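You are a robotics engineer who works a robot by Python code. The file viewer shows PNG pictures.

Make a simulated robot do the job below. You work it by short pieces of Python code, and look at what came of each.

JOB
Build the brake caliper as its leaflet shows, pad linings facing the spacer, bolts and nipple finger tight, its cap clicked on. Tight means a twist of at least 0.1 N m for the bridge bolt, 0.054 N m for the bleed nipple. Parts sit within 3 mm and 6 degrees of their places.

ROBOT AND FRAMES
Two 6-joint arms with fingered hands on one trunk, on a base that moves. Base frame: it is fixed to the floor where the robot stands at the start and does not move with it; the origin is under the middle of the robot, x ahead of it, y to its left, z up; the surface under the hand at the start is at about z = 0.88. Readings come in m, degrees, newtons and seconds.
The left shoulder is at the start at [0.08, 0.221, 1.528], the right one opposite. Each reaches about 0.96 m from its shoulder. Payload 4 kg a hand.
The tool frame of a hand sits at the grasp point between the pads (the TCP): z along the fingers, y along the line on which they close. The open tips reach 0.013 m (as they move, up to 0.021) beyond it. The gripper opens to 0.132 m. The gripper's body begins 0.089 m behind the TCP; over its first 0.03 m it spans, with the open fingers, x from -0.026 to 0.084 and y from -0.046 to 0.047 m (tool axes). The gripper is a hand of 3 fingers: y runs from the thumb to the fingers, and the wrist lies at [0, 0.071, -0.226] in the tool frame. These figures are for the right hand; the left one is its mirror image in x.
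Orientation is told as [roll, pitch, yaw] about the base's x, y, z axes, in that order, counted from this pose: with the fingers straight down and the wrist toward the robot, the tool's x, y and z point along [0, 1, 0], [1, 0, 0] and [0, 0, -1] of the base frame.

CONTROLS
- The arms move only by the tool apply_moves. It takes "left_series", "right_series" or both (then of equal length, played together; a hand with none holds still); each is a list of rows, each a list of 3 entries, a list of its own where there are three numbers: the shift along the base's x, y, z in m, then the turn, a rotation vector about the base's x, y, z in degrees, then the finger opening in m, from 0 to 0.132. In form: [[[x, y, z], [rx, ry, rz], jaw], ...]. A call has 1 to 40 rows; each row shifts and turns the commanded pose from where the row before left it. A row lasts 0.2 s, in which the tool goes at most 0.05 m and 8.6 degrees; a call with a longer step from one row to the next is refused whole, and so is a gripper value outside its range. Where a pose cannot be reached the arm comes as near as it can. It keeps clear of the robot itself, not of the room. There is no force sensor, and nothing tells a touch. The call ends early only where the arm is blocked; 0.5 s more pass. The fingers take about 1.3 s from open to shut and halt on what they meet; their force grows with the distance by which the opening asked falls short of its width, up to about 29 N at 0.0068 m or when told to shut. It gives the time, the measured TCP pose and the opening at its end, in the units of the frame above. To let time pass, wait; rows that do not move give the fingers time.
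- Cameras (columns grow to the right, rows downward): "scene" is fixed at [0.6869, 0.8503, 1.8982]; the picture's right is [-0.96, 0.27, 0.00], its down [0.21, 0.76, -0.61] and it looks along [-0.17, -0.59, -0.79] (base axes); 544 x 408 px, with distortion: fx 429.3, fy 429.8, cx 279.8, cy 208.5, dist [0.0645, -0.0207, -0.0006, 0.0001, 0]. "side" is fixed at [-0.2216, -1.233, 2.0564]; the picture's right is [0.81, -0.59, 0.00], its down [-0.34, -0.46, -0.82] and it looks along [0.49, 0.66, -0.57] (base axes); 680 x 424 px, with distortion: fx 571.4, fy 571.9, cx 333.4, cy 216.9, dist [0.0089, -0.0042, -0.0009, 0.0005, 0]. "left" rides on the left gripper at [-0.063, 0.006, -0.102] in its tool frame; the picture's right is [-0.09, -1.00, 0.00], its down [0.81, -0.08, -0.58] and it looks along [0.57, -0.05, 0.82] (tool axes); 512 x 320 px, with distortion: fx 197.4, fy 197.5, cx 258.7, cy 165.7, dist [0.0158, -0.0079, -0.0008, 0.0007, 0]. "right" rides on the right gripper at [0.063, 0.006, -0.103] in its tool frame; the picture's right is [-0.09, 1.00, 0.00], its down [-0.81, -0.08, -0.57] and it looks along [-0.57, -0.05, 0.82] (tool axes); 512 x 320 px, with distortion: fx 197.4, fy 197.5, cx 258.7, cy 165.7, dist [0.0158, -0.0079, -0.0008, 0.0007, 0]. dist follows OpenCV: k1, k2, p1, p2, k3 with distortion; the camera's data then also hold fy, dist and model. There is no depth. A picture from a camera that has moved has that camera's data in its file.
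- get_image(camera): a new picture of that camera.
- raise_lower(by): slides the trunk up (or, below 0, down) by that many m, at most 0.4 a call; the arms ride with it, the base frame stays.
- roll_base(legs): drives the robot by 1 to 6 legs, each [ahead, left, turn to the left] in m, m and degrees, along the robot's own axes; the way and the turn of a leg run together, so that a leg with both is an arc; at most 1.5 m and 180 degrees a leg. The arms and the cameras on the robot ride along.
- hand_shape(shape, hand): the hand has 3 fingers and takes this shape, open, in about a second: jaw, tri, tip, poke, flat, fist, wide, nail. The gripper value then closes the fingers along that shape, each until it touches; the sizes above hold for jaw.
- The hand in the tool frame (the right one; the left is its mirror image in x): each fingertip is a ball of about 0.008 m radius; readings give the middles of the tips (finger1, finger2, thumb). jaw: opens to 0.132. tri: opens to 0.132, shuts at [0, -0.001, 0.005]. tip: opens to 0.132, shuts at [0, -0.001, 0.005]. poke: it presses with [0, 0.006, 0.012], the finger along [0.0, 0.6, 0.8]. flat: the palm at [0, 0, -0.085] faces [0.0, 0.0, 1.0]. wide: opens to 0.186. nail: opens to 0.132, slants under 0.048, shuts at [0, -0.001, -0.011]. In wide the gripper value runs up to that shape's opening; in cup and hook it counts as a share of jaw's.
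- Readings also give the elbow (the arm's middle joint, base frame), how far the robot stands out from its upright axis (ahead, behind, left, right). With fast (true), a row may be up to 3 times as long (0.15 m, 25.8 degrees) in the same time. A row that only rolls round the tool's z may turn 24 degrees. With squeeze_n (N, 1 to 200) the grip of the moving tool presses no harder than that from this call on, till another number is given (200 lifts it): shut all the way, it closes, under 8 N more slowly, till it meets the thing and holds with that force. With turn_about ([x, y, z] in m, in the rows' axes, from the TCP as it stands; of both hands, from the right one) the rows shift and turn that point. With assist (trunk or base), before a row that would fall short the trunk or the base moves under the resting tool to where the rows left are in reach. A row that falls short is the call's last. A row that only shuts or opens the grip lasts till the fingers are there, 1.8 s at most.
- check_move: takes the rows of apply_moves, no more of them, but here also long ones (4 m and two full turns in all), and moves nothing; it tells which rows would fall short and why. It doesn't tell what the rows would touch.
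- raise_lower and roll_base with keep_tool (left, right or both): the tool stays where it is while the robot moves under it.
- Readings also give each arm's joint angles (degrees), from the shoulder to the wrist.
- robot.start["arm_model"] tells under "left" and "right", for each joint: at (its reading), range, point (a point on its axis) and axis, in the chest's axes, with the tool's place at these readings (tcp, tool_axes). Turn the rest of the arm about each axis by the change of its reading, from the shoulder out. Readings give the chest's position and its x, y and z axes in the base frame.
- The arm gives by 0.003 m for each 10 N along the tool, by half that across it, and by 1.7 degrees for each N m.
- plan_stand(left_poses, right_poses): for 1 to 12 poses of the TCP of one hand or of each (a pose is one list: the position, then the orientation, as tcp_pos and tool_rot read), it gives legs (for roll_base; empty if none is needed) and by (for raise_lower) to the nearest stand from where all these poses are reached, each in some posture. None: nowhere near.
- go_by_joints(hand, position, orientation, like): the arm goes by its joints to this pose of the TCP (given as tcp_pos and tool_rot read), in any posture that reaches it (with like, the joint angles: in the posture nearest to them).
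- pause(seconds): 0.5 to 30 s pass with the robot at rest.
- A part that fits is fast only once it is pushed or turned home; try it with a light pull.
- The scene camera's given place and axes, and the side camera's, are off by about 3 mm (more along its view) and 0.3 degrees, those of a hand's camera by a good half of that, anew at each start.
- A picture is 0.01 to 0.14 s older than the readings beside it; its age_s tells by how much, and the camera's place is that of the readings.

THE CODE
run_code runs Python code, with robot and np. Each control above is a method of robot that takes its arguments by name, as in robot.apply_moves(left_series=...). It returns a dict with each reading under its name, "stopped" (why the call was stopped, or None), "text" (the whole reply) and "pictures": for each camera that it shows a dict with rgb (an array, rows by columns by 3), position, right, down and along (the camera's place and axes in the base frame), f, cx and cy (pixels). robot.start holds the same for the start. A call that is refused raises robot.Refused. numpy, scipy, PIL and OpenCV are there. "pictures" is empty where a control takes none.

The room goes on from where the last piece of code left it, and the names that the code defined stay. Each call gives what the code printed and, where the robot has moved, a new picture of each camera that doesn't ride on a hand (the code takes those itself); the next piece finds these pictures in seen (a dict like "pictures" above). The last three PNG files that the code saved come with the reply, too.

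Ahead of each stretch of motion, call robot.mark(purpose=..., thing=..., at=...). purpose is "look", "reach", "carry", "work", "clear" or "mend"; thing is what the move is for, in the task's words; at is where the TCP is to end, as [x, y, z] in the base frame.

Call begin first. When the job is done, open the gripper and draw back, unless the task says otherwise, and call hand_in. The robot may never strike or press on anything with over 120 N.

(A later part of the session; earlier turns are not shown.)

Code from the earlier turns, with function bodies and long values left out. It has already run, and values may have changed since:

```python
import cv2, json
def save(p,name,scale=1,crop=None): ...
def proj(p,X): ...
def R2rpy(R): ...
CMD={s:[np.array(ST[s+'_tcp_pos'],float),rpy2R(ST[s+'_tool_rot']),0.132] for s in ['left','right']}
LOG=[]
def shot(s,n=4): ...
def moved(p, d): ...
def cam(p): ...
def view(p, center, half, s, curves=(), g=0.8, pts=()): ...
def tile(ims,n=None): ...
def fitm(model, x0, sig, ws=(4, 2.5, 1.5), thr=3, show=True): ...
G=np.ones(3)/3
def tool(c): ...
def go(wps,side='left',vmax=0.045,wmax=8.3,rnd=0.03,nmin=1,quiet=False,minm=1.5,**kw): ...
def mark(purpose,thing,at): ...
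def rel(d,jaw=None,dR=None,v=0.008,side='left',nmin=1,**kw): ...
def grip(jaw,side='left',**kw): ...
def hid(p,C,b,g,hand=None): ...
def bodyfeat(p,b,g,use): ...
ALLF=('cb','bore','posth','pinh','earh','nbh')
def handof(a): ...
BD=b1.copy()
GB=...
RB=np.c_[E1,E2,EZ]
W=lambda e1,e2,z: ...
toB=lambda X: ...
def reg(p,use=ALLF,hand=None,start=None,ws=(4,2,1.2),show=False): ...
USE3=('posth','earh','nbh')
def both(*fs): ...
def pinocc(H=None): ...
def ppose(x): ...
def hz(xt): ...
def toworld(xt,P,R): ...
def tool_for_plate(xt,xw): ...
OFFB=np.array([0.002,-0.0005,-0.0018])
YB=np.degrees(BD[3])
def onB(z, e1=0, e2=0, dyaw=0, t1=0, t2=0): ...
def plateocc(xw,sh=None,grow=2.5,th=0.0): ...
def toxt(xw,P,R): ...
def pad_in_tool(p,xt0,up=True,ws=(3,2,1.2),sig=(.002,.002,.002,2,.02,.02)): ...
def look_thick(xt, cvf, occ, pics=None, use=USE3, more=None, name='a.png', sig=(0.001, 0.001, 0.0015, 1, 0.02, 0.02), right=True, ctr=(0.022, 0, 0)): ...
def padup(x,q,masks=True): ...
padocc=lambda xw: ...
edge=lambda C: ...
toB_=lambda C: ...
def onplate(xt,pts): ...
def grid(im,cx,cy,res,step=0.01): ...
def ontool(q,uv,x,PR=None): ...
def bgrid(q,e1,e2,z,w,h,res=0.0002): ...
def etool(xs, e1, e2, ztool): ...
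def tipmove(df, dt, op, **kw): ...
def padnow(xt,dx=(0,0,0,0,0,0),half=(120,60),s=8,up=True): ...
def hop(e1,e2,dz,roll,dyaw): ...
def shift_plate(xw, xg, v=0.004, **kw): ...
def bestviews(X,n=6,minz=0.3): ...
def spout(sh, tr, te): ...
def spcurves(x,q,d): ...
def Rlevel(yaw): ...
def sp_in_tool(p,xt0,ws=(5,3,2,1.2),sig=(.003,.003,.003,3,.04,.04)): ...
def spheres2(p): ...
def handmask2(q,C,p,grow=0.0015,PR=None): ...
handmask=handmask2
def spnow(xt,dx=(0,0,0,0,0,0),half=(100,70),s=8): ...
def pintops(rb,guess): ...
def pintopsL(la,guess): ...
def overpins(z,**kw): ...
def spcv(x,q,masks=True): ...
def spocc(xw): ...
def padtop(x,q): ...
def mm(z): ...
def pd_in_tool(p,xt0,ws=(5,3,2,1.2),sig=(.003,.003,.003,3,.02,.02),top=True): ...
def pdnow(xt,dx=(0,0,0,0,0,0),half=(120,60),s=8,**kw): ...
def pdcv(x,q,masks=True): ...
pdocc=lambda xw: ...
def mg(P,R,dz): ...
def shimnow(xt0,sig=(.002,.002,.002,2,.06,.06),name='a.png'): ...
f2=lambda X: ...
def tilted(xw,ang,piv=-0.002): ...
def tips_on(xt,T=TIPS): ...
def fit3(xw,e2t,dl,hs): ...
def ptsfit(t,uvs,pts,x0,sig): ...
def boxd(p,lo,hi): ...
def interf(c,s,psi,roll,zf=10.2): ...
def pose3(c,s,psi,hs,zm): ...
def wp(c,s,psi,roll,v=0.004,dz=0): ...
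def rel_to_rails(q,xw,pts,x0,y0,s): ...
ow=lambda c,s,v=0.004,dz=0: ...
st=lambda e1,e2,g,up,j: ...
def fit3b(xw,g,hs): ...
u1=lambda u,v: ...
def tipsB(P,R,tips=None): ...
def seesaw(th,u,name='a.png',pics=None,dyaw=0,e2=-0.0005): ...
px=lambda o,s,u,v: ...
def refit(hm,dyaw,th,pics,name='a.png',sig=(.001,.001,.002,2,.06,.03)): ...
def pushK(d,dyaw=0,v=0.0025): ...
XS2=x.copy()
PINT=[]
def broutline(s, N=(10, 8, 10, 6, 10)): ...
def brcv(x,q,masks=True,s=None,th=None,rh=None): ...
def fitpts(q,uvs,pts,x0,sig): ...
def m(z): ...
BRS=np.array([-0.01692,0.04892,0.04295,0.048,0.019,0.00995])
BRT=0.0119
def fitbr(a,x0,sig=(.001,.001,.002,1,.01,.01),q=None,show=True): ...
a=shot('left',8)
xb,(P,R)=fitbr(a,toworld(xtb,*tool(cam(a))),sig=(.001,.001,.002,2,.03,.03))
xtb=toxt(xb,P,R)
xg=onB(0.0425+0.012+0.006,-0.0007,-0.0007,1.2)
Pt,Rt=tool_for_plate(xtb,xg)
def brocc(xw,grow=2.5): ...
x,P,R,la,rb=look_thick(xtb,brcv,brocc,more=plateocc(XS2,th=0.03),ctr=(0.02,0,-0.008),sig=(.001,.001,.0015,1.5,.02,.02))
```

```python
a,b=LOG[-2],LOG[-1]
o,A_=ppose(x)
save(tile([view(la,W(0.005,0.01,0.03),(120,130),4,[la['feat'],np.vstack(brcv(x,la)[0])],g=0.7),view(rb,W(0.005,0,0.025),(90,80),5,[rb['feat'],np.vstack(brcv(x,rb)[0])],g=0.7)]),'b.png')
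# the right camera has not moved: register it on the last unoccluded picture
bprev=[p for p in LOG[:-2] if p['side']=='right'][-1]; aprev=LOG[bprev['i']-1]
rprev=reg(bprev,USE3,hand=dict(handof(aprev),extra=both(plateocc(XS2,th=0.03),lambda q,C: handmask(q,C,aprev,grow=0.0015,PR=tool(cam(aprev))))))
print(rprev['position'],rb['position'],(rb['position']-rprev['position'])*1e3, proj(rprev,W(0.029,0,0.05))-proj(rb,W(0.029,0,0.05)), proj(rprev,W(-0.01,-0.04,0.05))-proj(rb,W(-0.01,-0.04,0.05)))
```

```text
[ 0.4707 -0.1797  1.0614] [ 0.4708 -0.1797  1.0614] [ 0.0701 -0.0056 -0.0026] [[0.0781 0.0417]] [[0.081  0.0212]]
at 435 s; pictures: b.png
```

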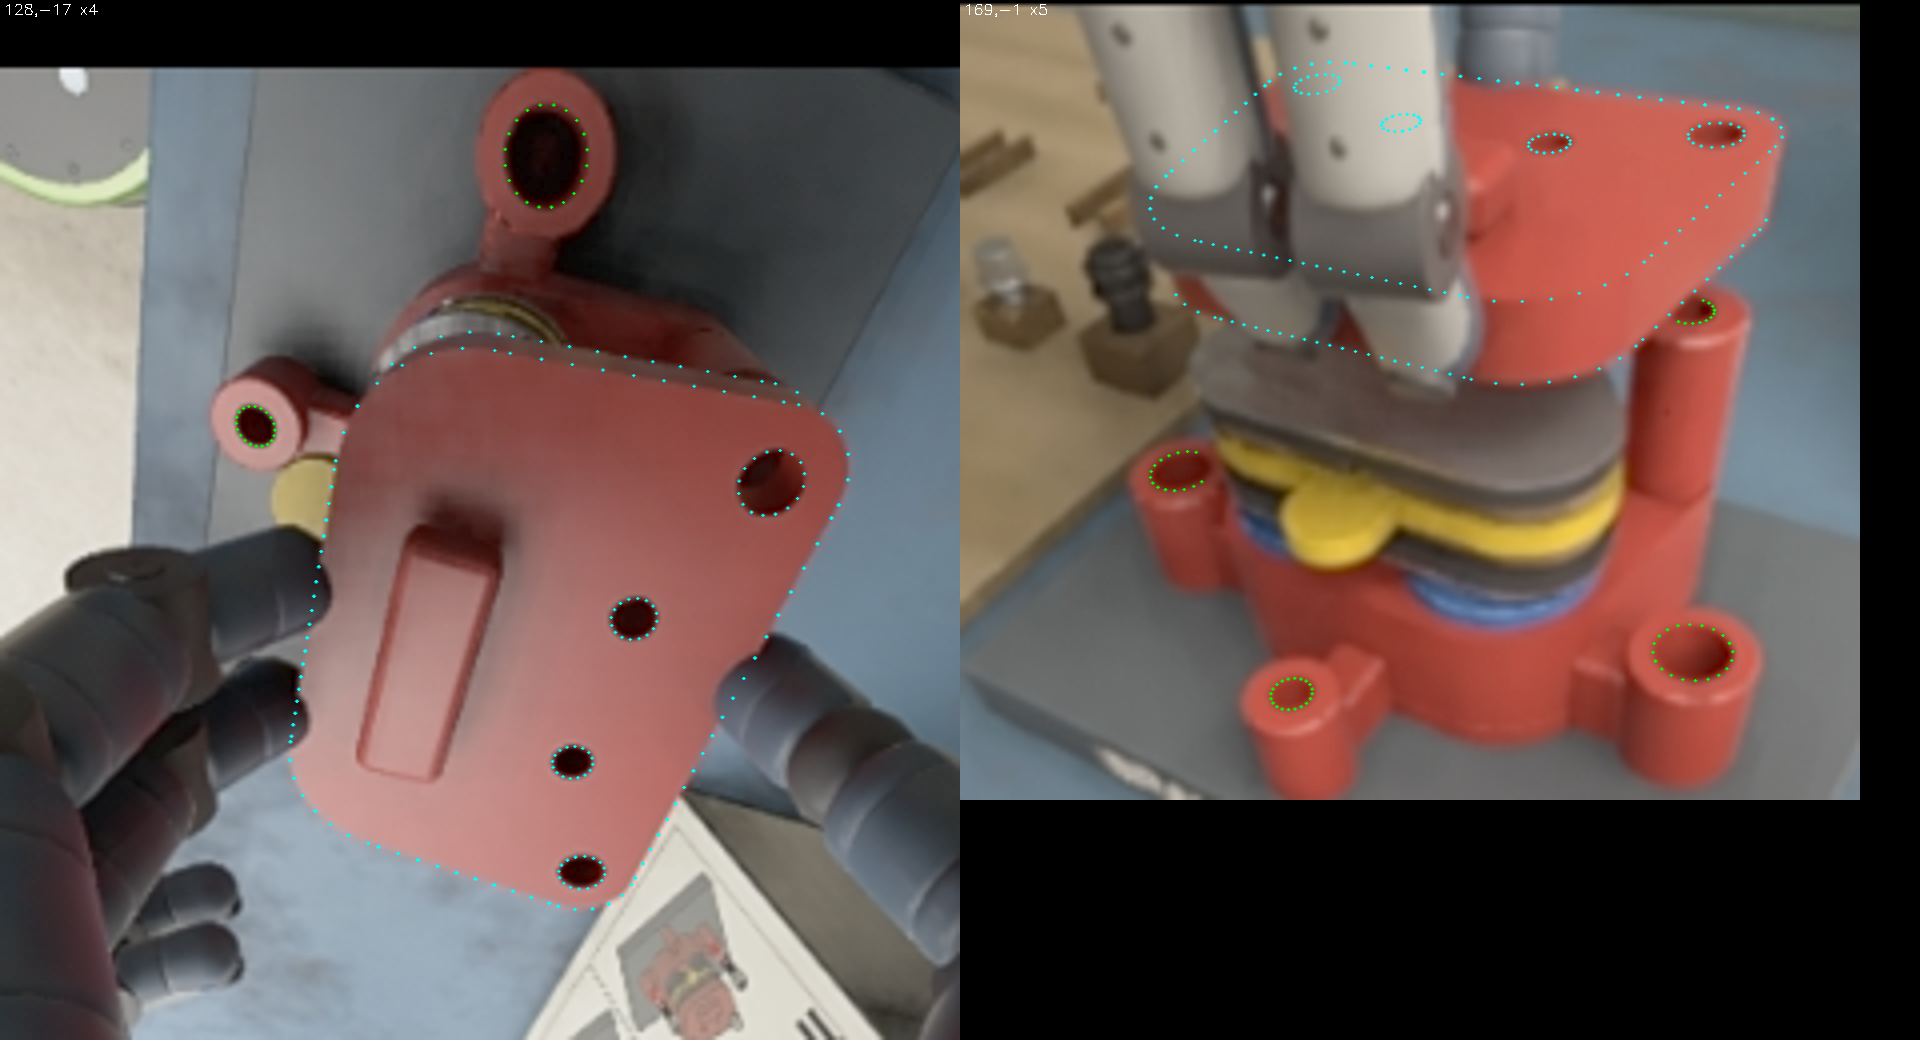

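```python
RFIX=rprev
def lookbr(x0t,pics=None,name='a.png',sigx=(.001,.001,.0015,1.5,.02,.02)):
    a,b=pics or (shot('left',8),shot('right',8)); H=handof(a); xw=toworld(x0t,H['P'],H['R'])
    hm=lambda q,C: handmask(q,C,a,grow=0.0015,PR=(H['P'],H['R']))
    H['extra']=both(brocc(xw),hm,pinocc(),plateocc(XS2,th=0.03))
    la=reg(a,USE3,hand=H); rb=dict(RFIX,rgb=b['rgb'],f32=b['f32']); P,R=tool(la); x0=toworld(x0t,P,R)
    mk=[[k&handmask(q,C,a,grow=0.0015,PR=(P,R)) for C,k in zip(*brcv(x0,q))] for q in (la,rb)]
    Fs=bodyfeat(la,BD,GB,USE3); fm=[m&hid(la,C,BD,GB,H) for C,m,k in Fs]; c0=cam(a)
    def m(z):
        ql=moved(c0,z[6:]+0)
        return [(q,C,'any',True,k) for q,mq in zip((ql,rb),mk) for C,k in zip(brcv(z[:6],q,False)[0],mq)]+[(ql,C,G,True,k) for (C,_,_),k in zip(Fs,fm)]
    z,E=fitm(m,np.r_[x0,la['corr']],np.r_[sigx,[.001]*3,[.003]*3],ws=(3,2,1.2)); x=z[:6]; la=moved(c0,z[6:]); P,R=tool(la); o,A_=ppose(x); M=m(z)
    print('pin holes (bottom)',[toB(o+A_@[0.029,s*0.014,-BRT])*1e3 for s in (1,-1)],'yaw',round(x[3]-YB,2),'tilt',RB.T@A_[:,2])
    print('bolt holes (bottom)',[toB(o+A_@[0.039,s*0.038,-BRT])*1e3 for s in (1,-1)],'front',toB(o+A_@[-0.017,0,-BRT])*1e3,'in tool',toxt(x,P,R))
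    n=len(mk[0]); save(tile([view(la,W(0.005,0.01,0.03),(120,130),4,[np.vstack([k[1][k[4]] for k in M[:n]+M[2*n:]])],g=0.7),view(rb,W(0.005,0,0.025),(90,80),5,[np.vstack([k[1][k[4]] for k in M[n:2*n]])],g=0.7)]),name)
    return x,P,R,la,rb
xtb=toxt(x,P,R)
x,P,R,la,rb=lookbr(xtb,pics=(a,b)); xtb=toxt(x,P,R)
print([toB(p)*1e3 for p in PINT])
```

```text
n 268 median px 0.11 sd [0.0003 0.0002 0.0002 0.2679 0.004  0.0047 0.0008 0.0005 0.0002 0.0034 0.0041 0.0039]
pin holes (bottom) [array([28.8947, 14.2773, 47.5624]), array([ 29.8682, -13.7052,  47.7406])] yaw 1.99 tilt [0.0017 0.0064 1.    ]
bolt holes (bottom) [array([38.0541, 38.6098, 47.3906]), array([ 40.6966, -37.3427,  47.8745])] front [-16.5907  -1.3129  47.7386] in tool [ -0.0166   0.0036  -0.0025 -11.5887  -0.0155  -0.0042]
[array([28.0285, 13.2224, 42.3576]), array([ 28.6077, -14.668 ,  42.4873])]
at 435 s; pictures: a.png
```

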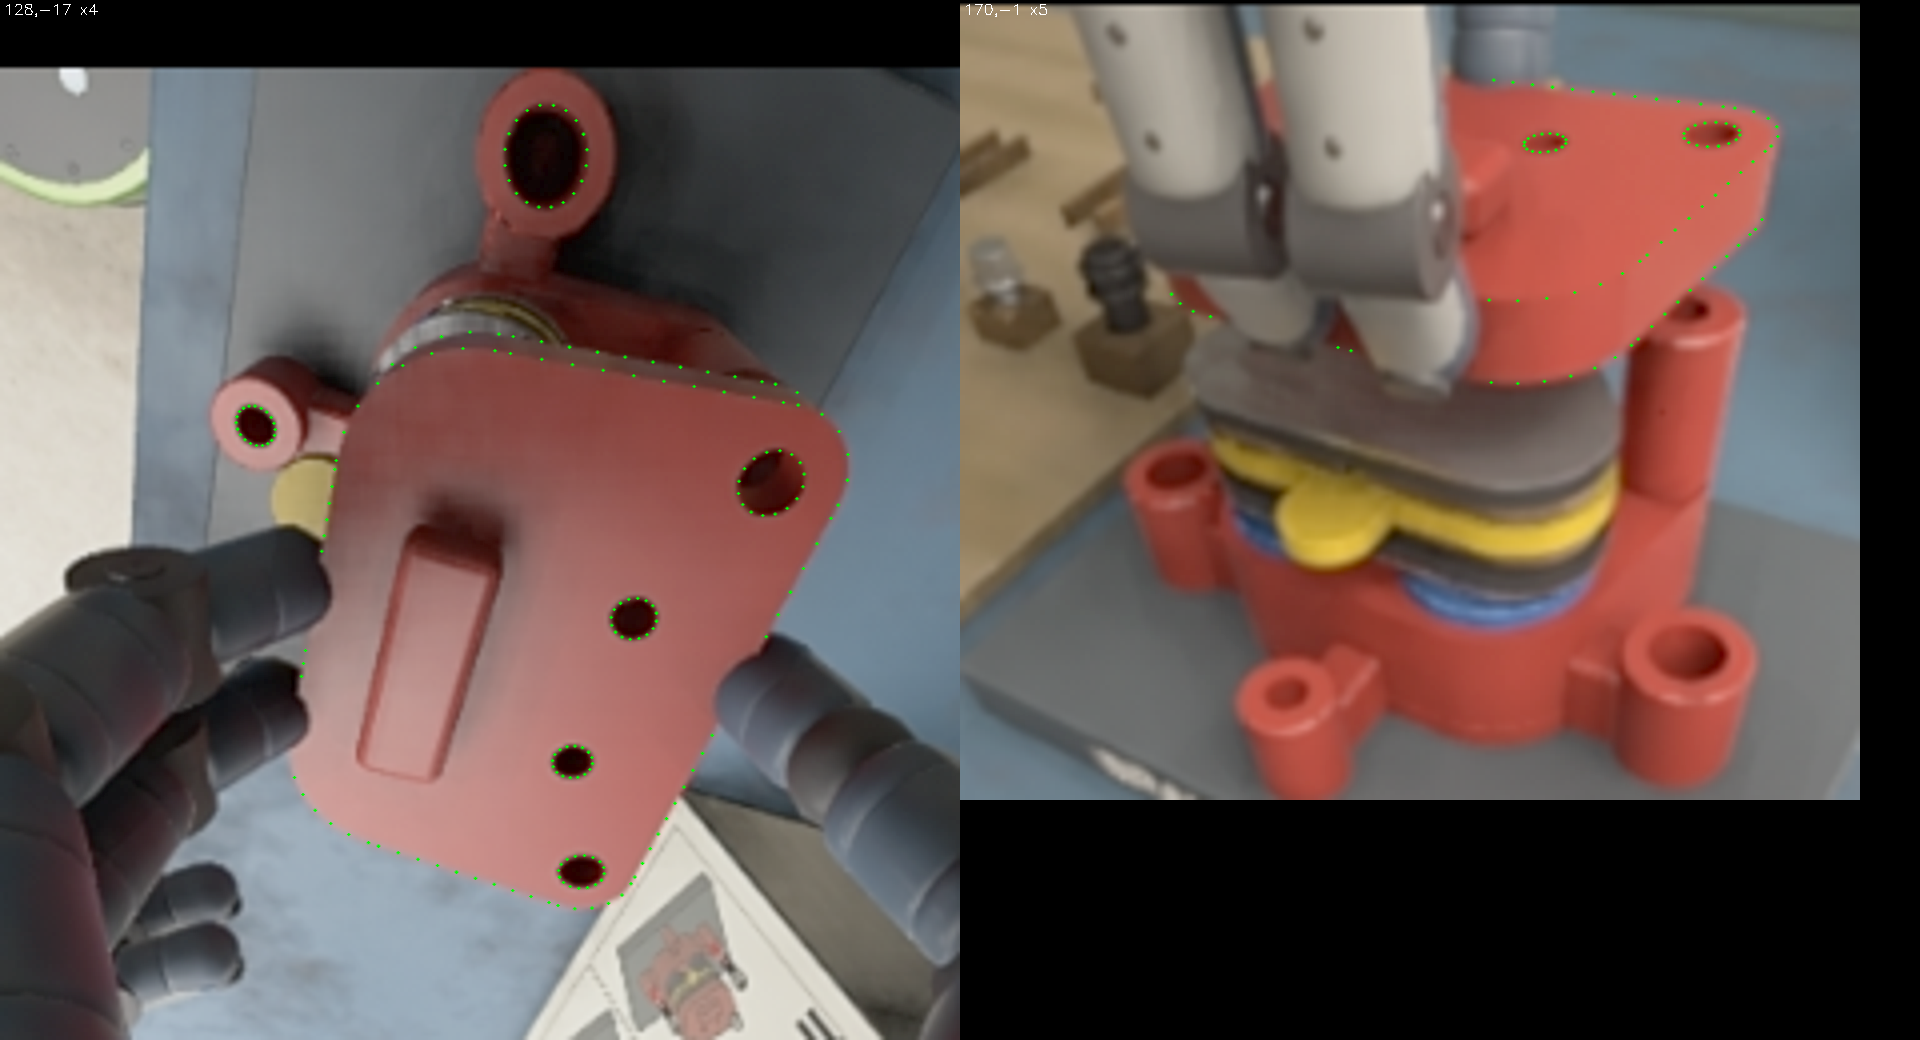

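```python
shift_plate(x,overpins(0.0425+BRT+0.0018),v=0.003)
x,P,R,la,rb=lookbr(xtb); xtb=toxt(x,P,R)
```

```text
left pos [ 0.6045 -0.0622  0.9887] rot [0.2, -0.8, -158.5] err mm [-0.9  1.7  1.7] deg [-0.2  0.1  0.3] open 0.0609 q [-37.5, 21.2, 0.0, 89.9, -32.8, -88.3, -126.7] t 436.0
n 261 median px 0.12 sd [0.0003 0.0002 0.0003 0.2771 0.0045 0.0047 0.0008 0.0005 0.0002 0.0031 0.0043 0.004 ]
pin holes (bottom) [array([27.0332, 13.2663, 44.86  ]), array([ 27.803 , -14.7231,  44.8436])] yaw 1.58 tilt [-0.0012 -0.0006  1.    ]
bolt holes (bottom) [array([36.3696, 37.5321, 44.8862]), array([ 38.4591, -38.4391,  44.8416])] front [-18.5645  -1.993   44.7964] in tool [ -0.0166   0.0036  -0.0024 -11.5139  -0.0138  -0.0046]
at 436 s; pictures: scene, side, a.png
```

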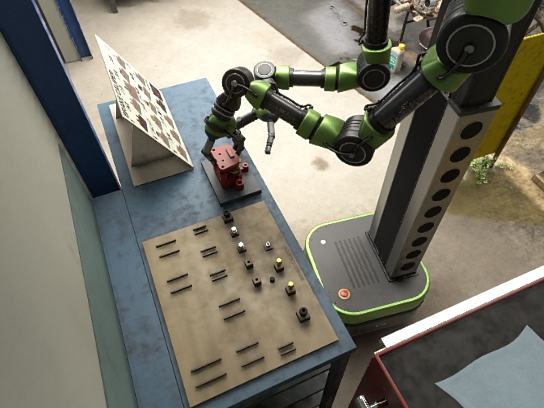

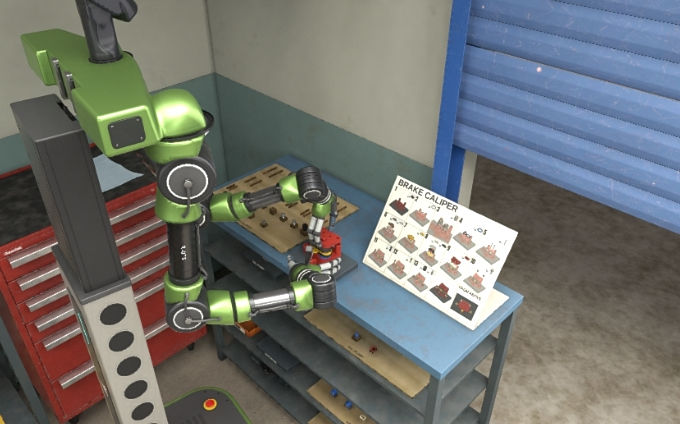

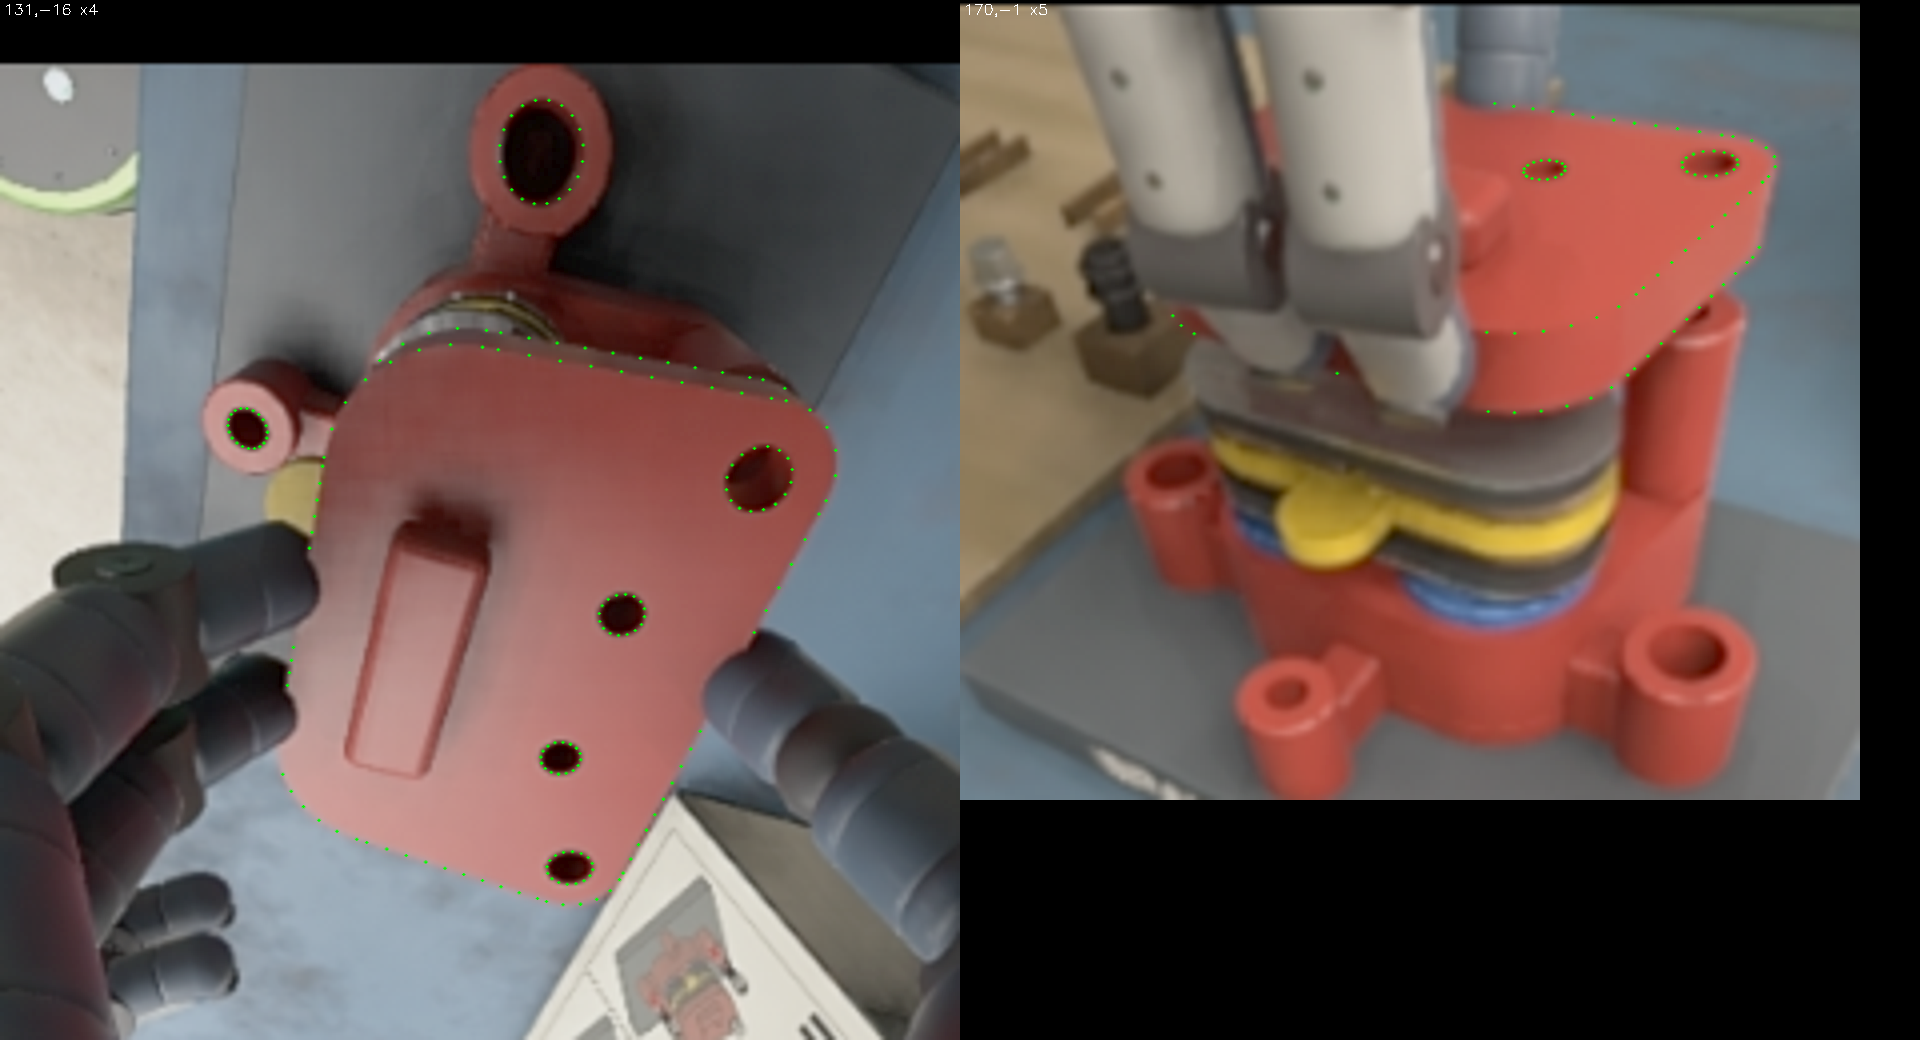

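```python
P0,R_,j=CMD['left']; d=RB@np.array([0.0007,0,0])
go([(P0+d+[0,0,-0.0012],R_,j,0.002),(P0+d+[0,0,-0.0058],R_,j,0.002)],rnd=0.0005)
x,P,R,la,rb=lookbr(xtb); xtb=toxt(x,P,R)
```

```text
left pos [ 0.6062 -0.0614  0.9825] rot [0.2, -0.8, -158.5] err mm [0.1 2.4 1.3] deg [-0.2  0.1  0.3] open 0.0609 q [-37.5, 21.0, 0.0, 89.2, -32.8, -87.6, -126.2] t 437.0
n 265 median px 0.11 sd [0.0003 0.0002 0.0003 0.2625 0.0045 0.0049 0.0008 0.0005 0.0002 0.0034 0.0041 0.0039]
pin holes (bottom) [array([27.8394, 13.2777, 39.3508]), array([ 28.5636, -14.7129,  39.3546])] yaw 1.48 tilt [-0.0027  0.0001  1.    ]
bolt holes (bottom) [array([37.2152, 37.5284, 39.3747]), array([ 39.1809, -38.4462,  39.385 ])] front [-17.783   -1.9074  39.228 ] in tool [ -0.0166   0.0036  -0.0025 -11.5166  -0.0162  -0.004 ]
at 437 s; pictures: scene, side, a.png
```

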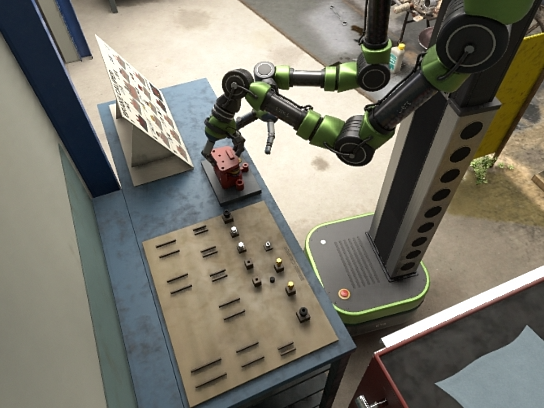

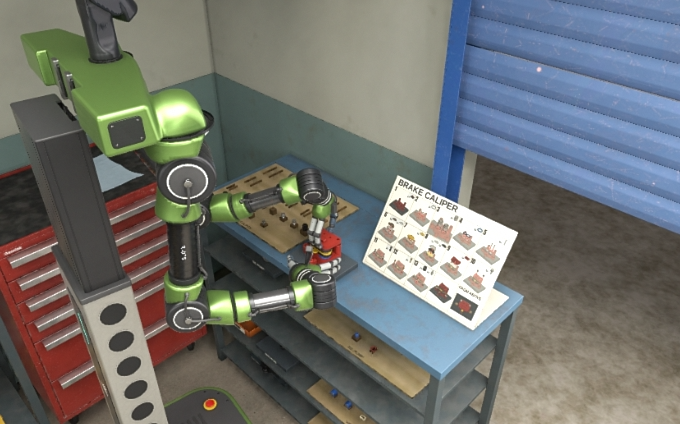

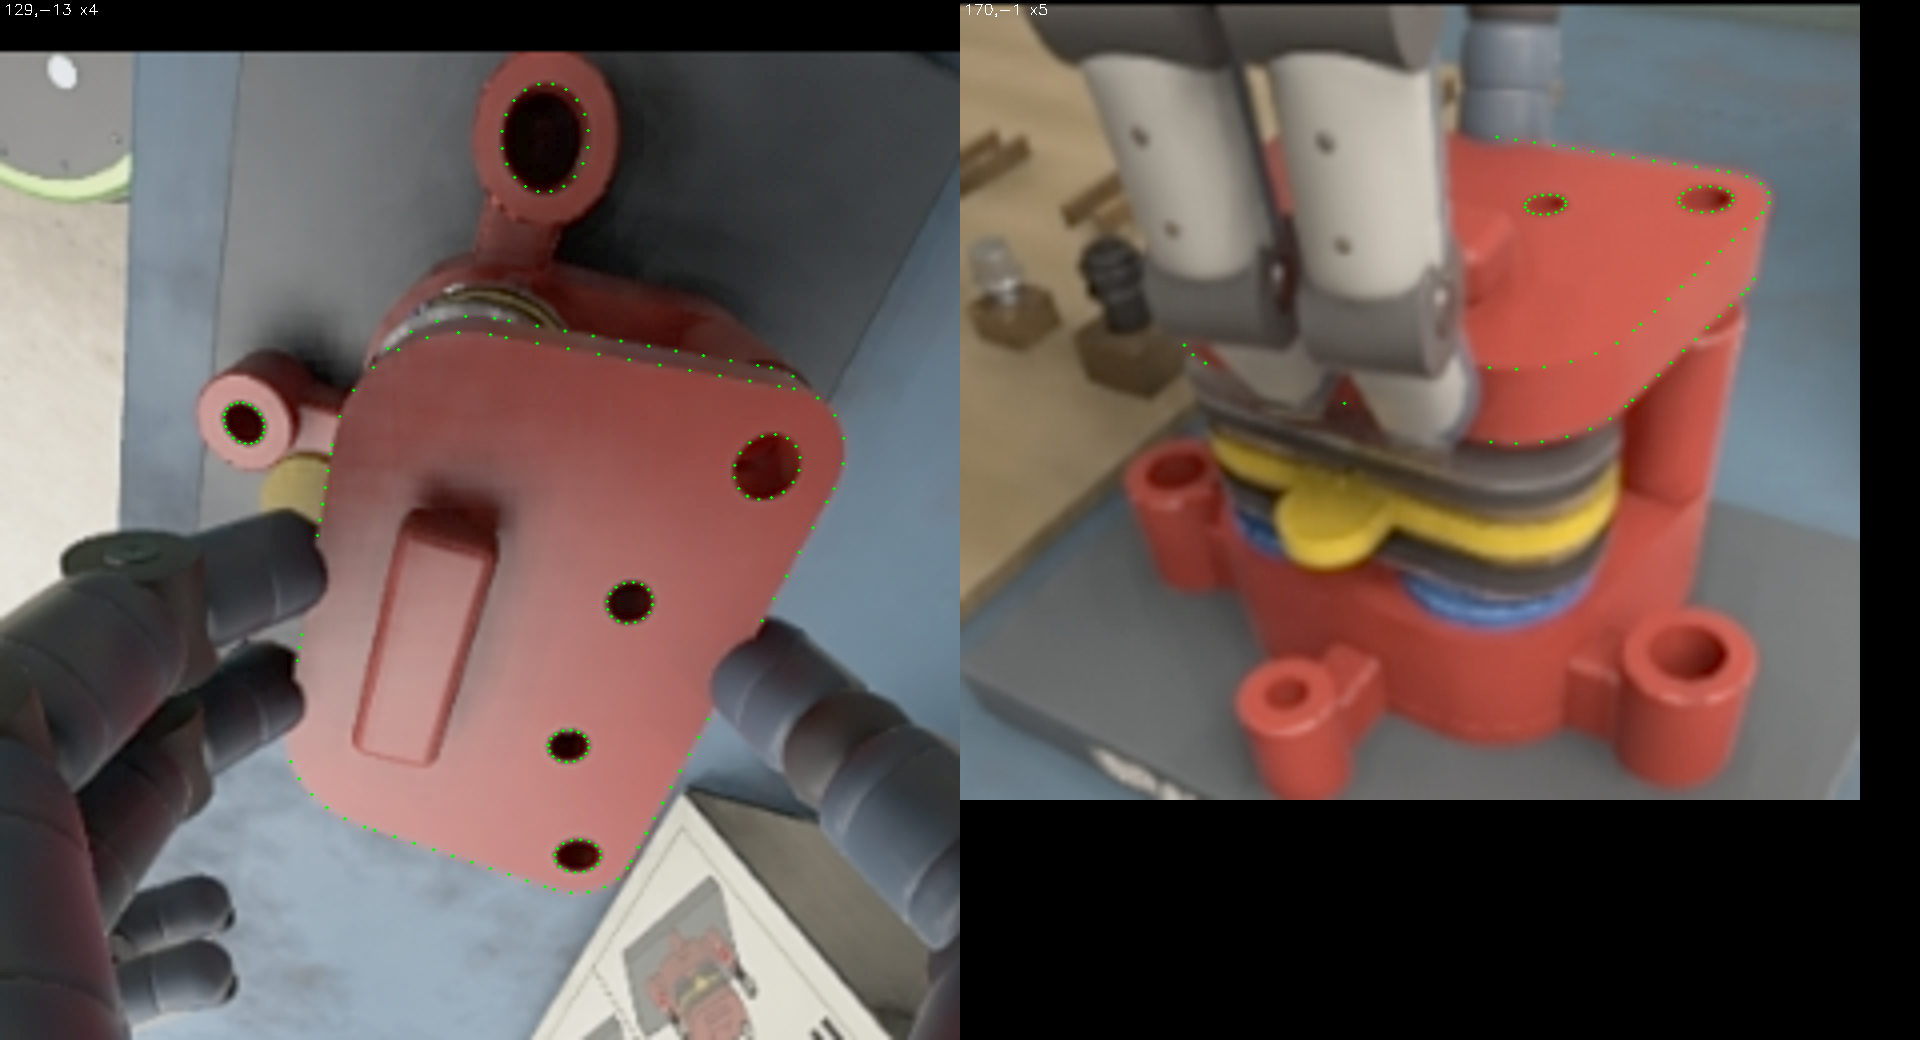

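```python
shift_plate(x,onB(0.033+BRT+0.0009,e1=-0.0002,t1=-0.015),v=0.002)
x,P,R,la,rb=lookbr(xtb); xtb=toxt(x,P,R)
```

```text
left pos [ 0.6064 -0.0619  0.9775] rot [0.4, -0.3, -160.2] err mm [-0.2  0.9  1.9] deg [-0.3  0.2  0.1] open 0.0609 q [-37.4, 20.3, 0.0, 89.1, -32.4, -85.7, -127.0] t 438.2
n 250 median px 0.13 sd [0.0003 0.0002 0.0003 0.2688 0.0052 0.0057 0.0007 0.0006 0.0002 0.0041 0.0042 0.004 ]
pin holes (bottom) [array([28.768 , 13.636 , 33.4376]), array([ 28.6998, -14.364 ,  33.4268])] yaw -0.14 tilt [-0.0089 -0.0004  1.    ]
bolt holes (bottom) [array([38.826 , 37.6115, 33.5357]), array([ 38.6409, -38.3883,  33.5066])] front [-17.2642  -0.2518  33.0229] in tool [ -0.0166   0.0036  -0.0024 -11.5118  -0.0134  -0.0055]
at 438 s; pictures: scene, side, a.png
```

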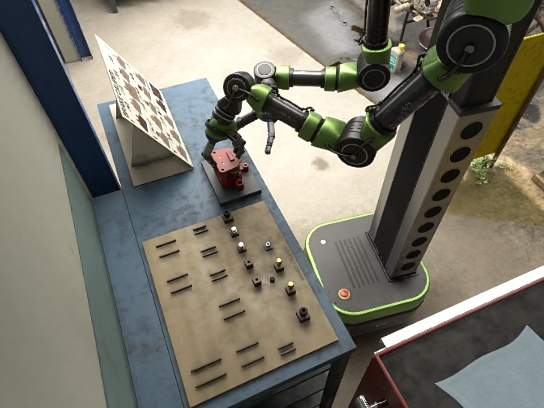

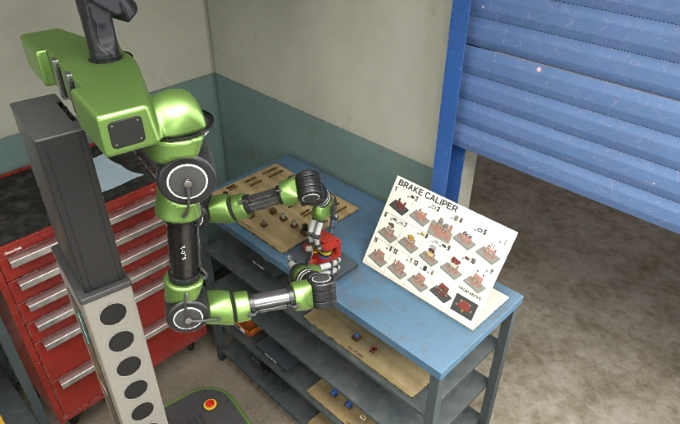

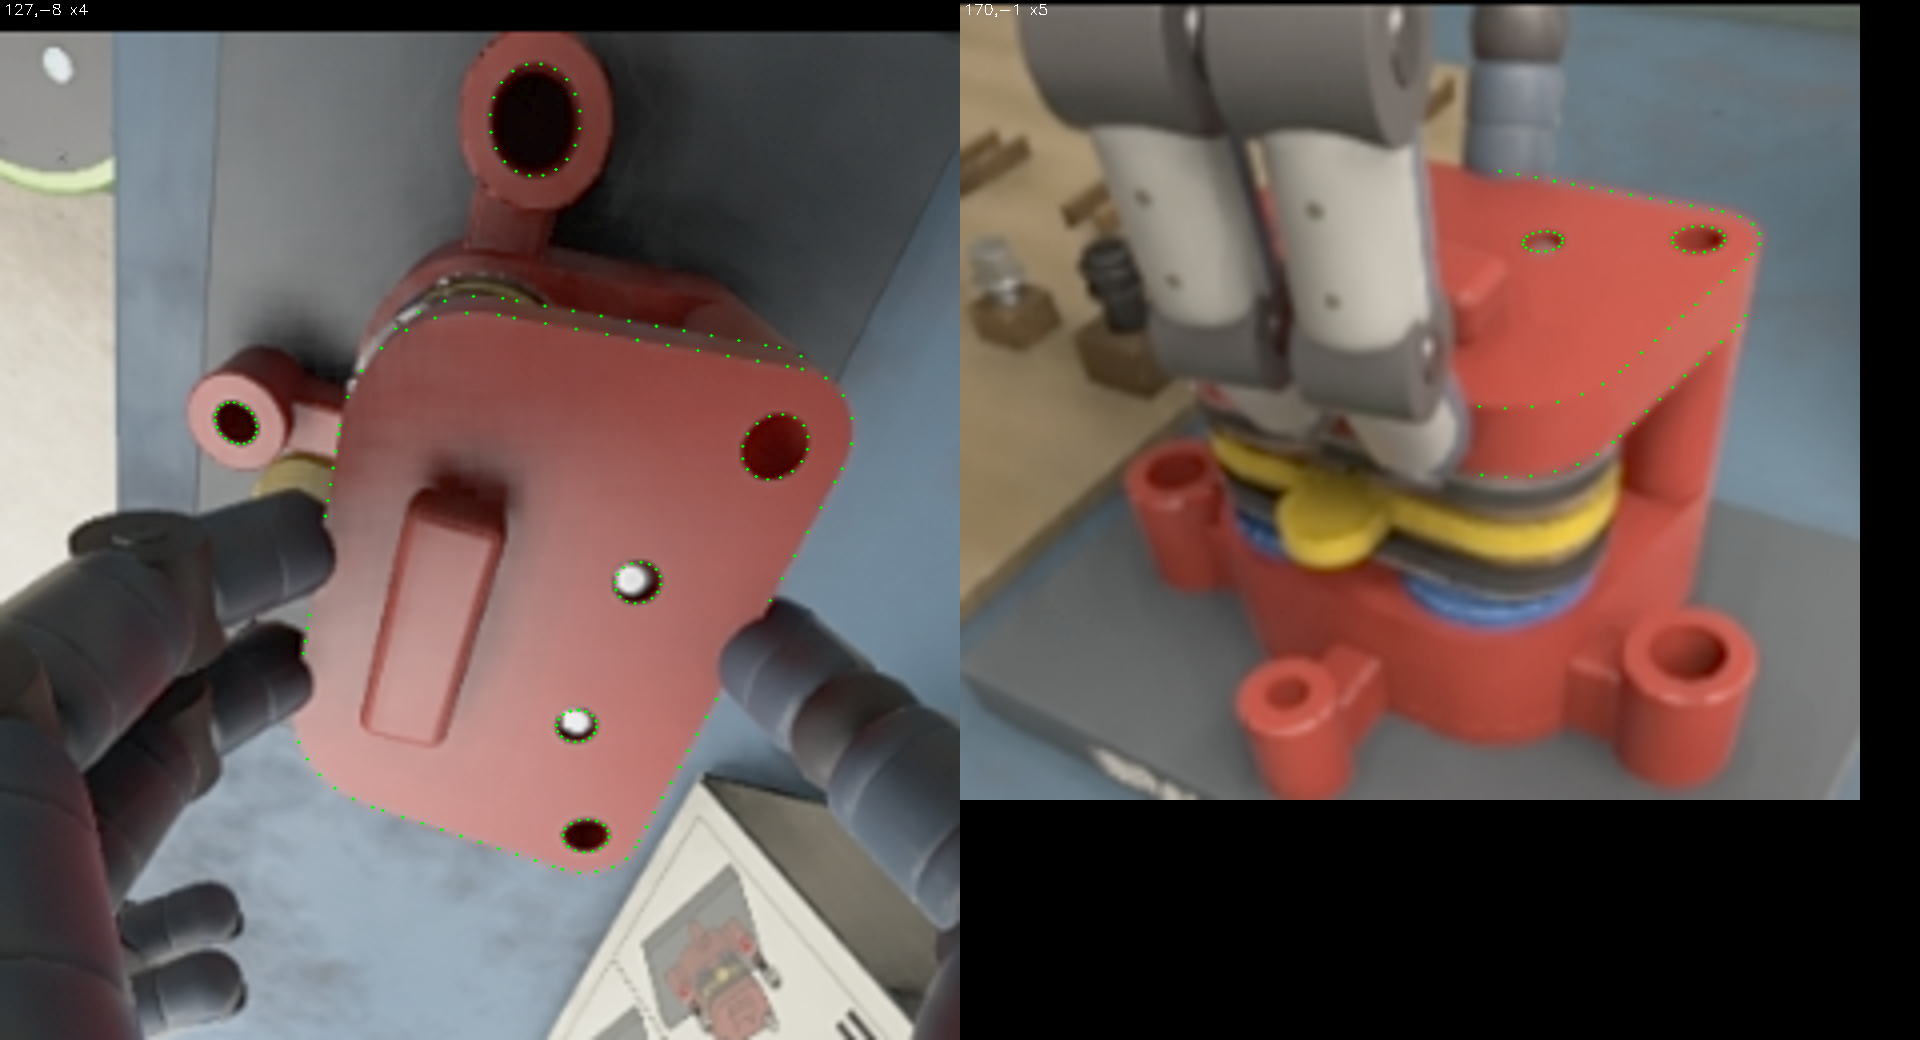

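```python
rel(RB@np.array([0.0002,0.0004,-0.0016]),v=0.002,quiet=True)
mark('clear','bridge',CMD['left'][0]+[0,0,0.03])
grip(0.078)
x,P,R,la,rb=lookbr(xtb)
```

```text
opening 0.0768 [[-0.0119, 0.0458, 0.0051], [0.0116, 0.0479, 0.0047], [-0.0009, -0.0482, 0.0045]] [0.6064, -0.0613, 0.9751] t 439.6
n 273 median px 0.12 sd [0.0003 0.0002 0.0003 0.2592 0.005  0.0049 0.0007 0.0006 0.0002 0.0037 0.0041 0.0039]
pin holes (bottom) [array([29.1528, 13.6519, 33.2762]), array([ 29.1156, -14.3479,  33.1742])] yaw -0.08 tilt [-0.0176 -0.0036  0.9998]
bolt holes (bottom) [array([39.1831, 37.6378, 33.5395]), array([ 39.0822, -38.3617,  33.2627])] front [-16.8586  -0.284   32.4159] in tool [ -0.0171   0.0031  -0.0007 -11.4781  -0.0236  -0.0064]
at 440 s; pictures: scene, side, a.png
```

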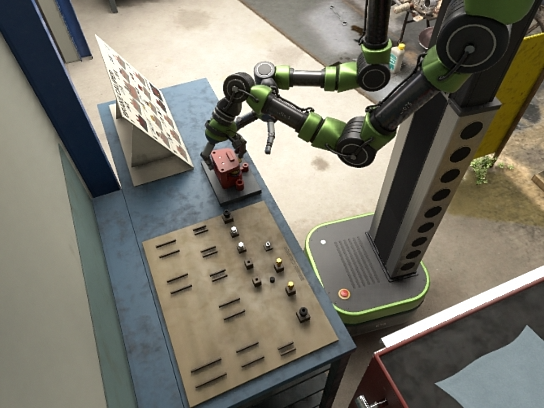

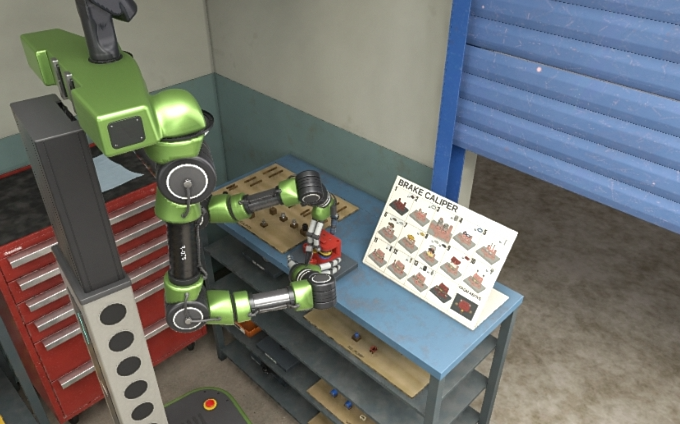

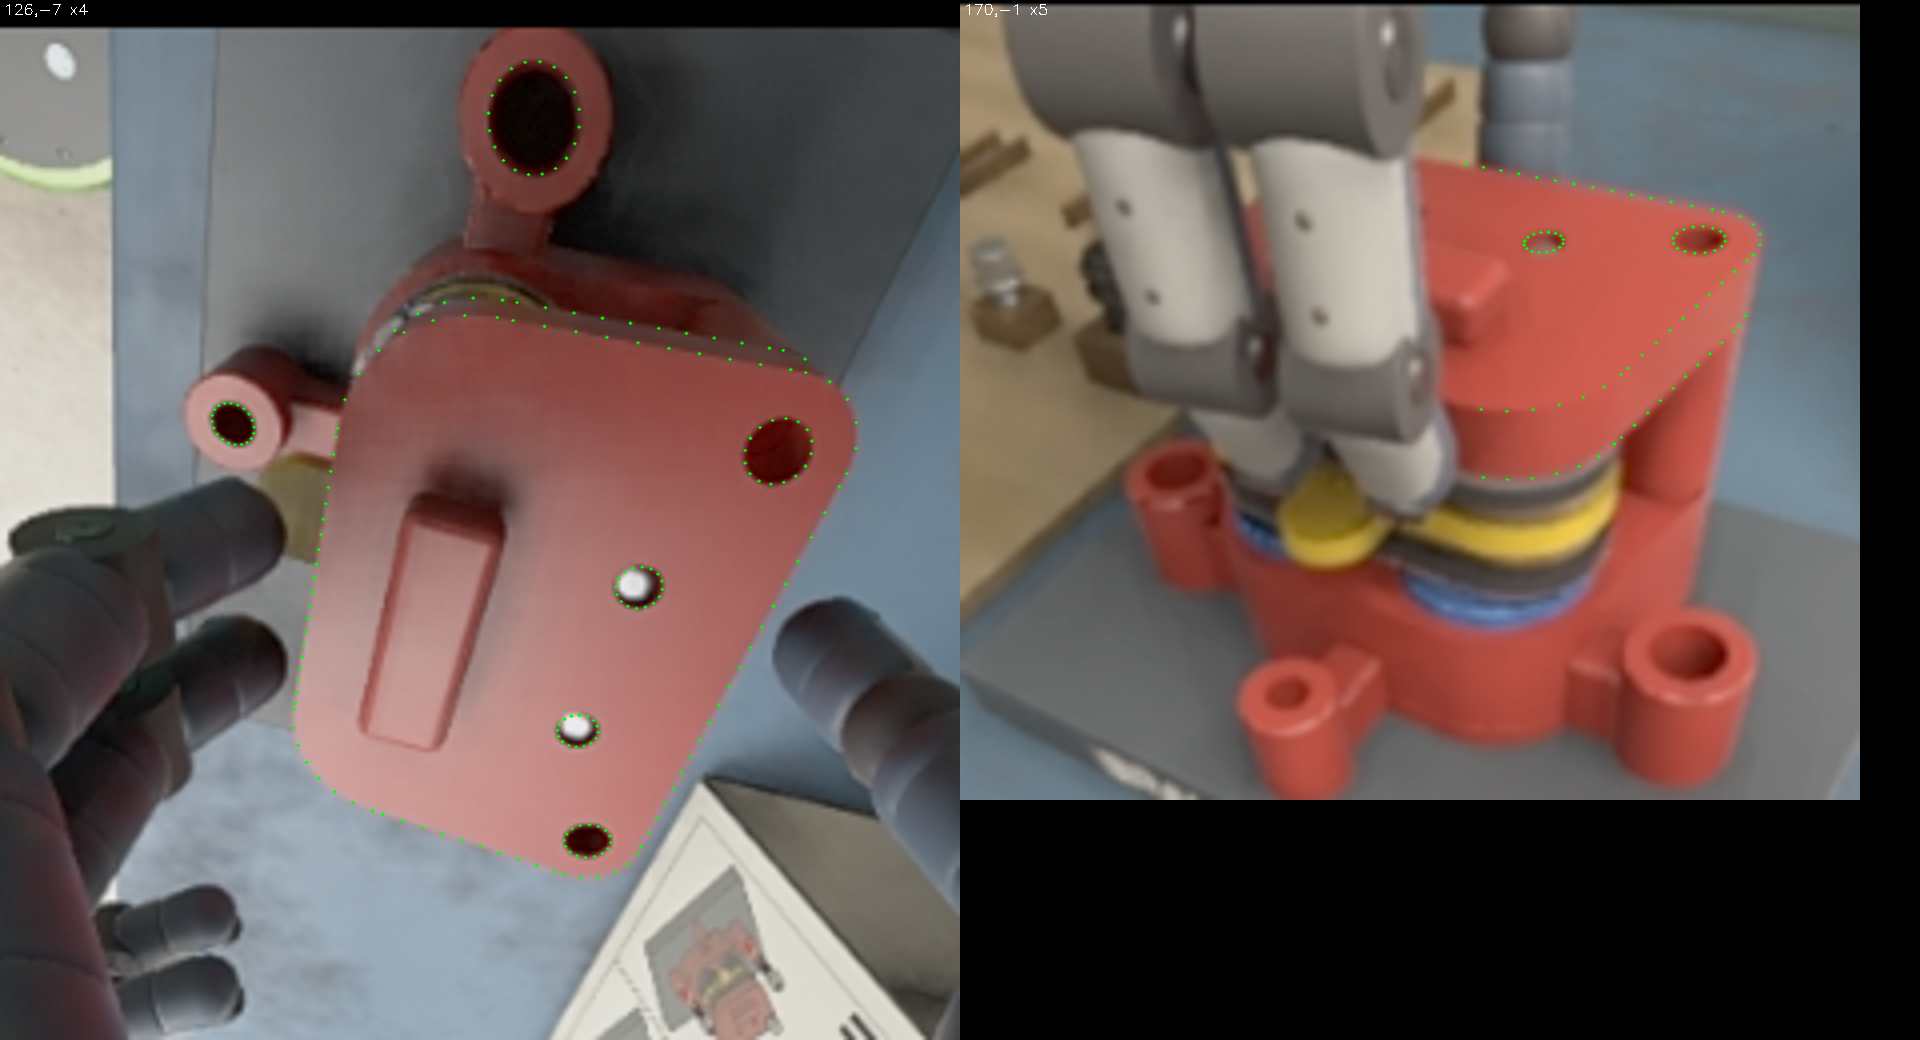

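```python
XBR=x.copy()
def nearviews(X,dmax=0.25,n=12):
    c_=[]
    for p in LOG:
        if 'side' not in p: continue
        q=cam(p); uv=proj(q,X)[0]; dd=np.linalg.norm(q['position']-X)
        if 25<uv[0]<487 and 25<uv[1]<295 and (X-q['position'])@q['along']>0 and dd<dmax:
            try: ok=handmask(q,X[None]+np.array([[0,0,0],[0,0,-0.01]]),p,grow=0.008).all() if p['side']=='left' else True
            except Exception as e: ok=True
            if ok: c_.append((round(dd,3),p['i'],p['side'],np.round(q['position'],3).tolist()))
    c_.sort(); out=[]
    for k in c_:
        if all(np.linalg.norm(np.array(k[3])-o[3])>0.015 for o in out): out.append(k)
    return out[:n]
BO1=np.array([0.628,0.150,0.909]); BO2=np.array([0.6195,0.2076,0.911])
v=nearviews(BO2,n=10); print(v)
save(tile([view(cam(LOG[k[1]]),BO2,(24,26),8,g=0.8) for k in v],5),'a.png')
v=nearviews(BO1,n=10); print(v)
save(tile([view(cam(LOG[k[1]]),BO1,(24,26),8,g=0.8) for k in v],5),'b.png')
```

```text
[(np.float64(0.087), 15, 'left', [0.584, 0.218, 0.989]), (np.float64(0.094), 12, 'left', [0.593, 0.237, 0.996]), (np.float64(0.104), 17, 'left', [0.587, 0.218, 1.009]), (np.float64(0.125), 167, 'left', [0.588, 0.135, 1.007]), (np.float64(0.135), 158, 'left', [0.526, 0.187, 1.006]), (np.float64(0.138), 129, 'left', [0.706, 0.16, 1.008]), (np.float64(0.165), 155, 'left', [0.524, 0.187, 1.044]), (np.float64(0.184), 135, 'left', [0.666, 0.066, 1.019]), (np.float64(0.209), 93, 'left', [0.536, 0.279, 1.088]), (np.float64(0.224), 80, 'left', [0.804, 0.251, 1.029])]
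[(np.float64(0.114), 15, 'left', [0.584, 0.218, 0.989]), (np.float64(0.118), 173, 'left', [0.561, 0.146, 1.007]), (np.float64(0.128), 17, 'left', [0.587, 0.218, 1.009]), (np.float64(0.129), 170, 'left', [0.546, 0.146, 1.008]), (np.float64(0.157), 296, 'left', [0.725, 0.187, 1.027]), (np.float64(0.207), 51, 'left', [0.587, 0.023, 1.068]), (np.float64(0.214), 109, 'left', [0.596, 0.01, 1.069]), (np.float64(0.232), 305, 'left', [0.585, 0.001, 1.081]), (np.float64(0.239), 93, 'left', [0.536, 0.279, 1.088])]
at 440 s; pictures: a.png, b.png
```

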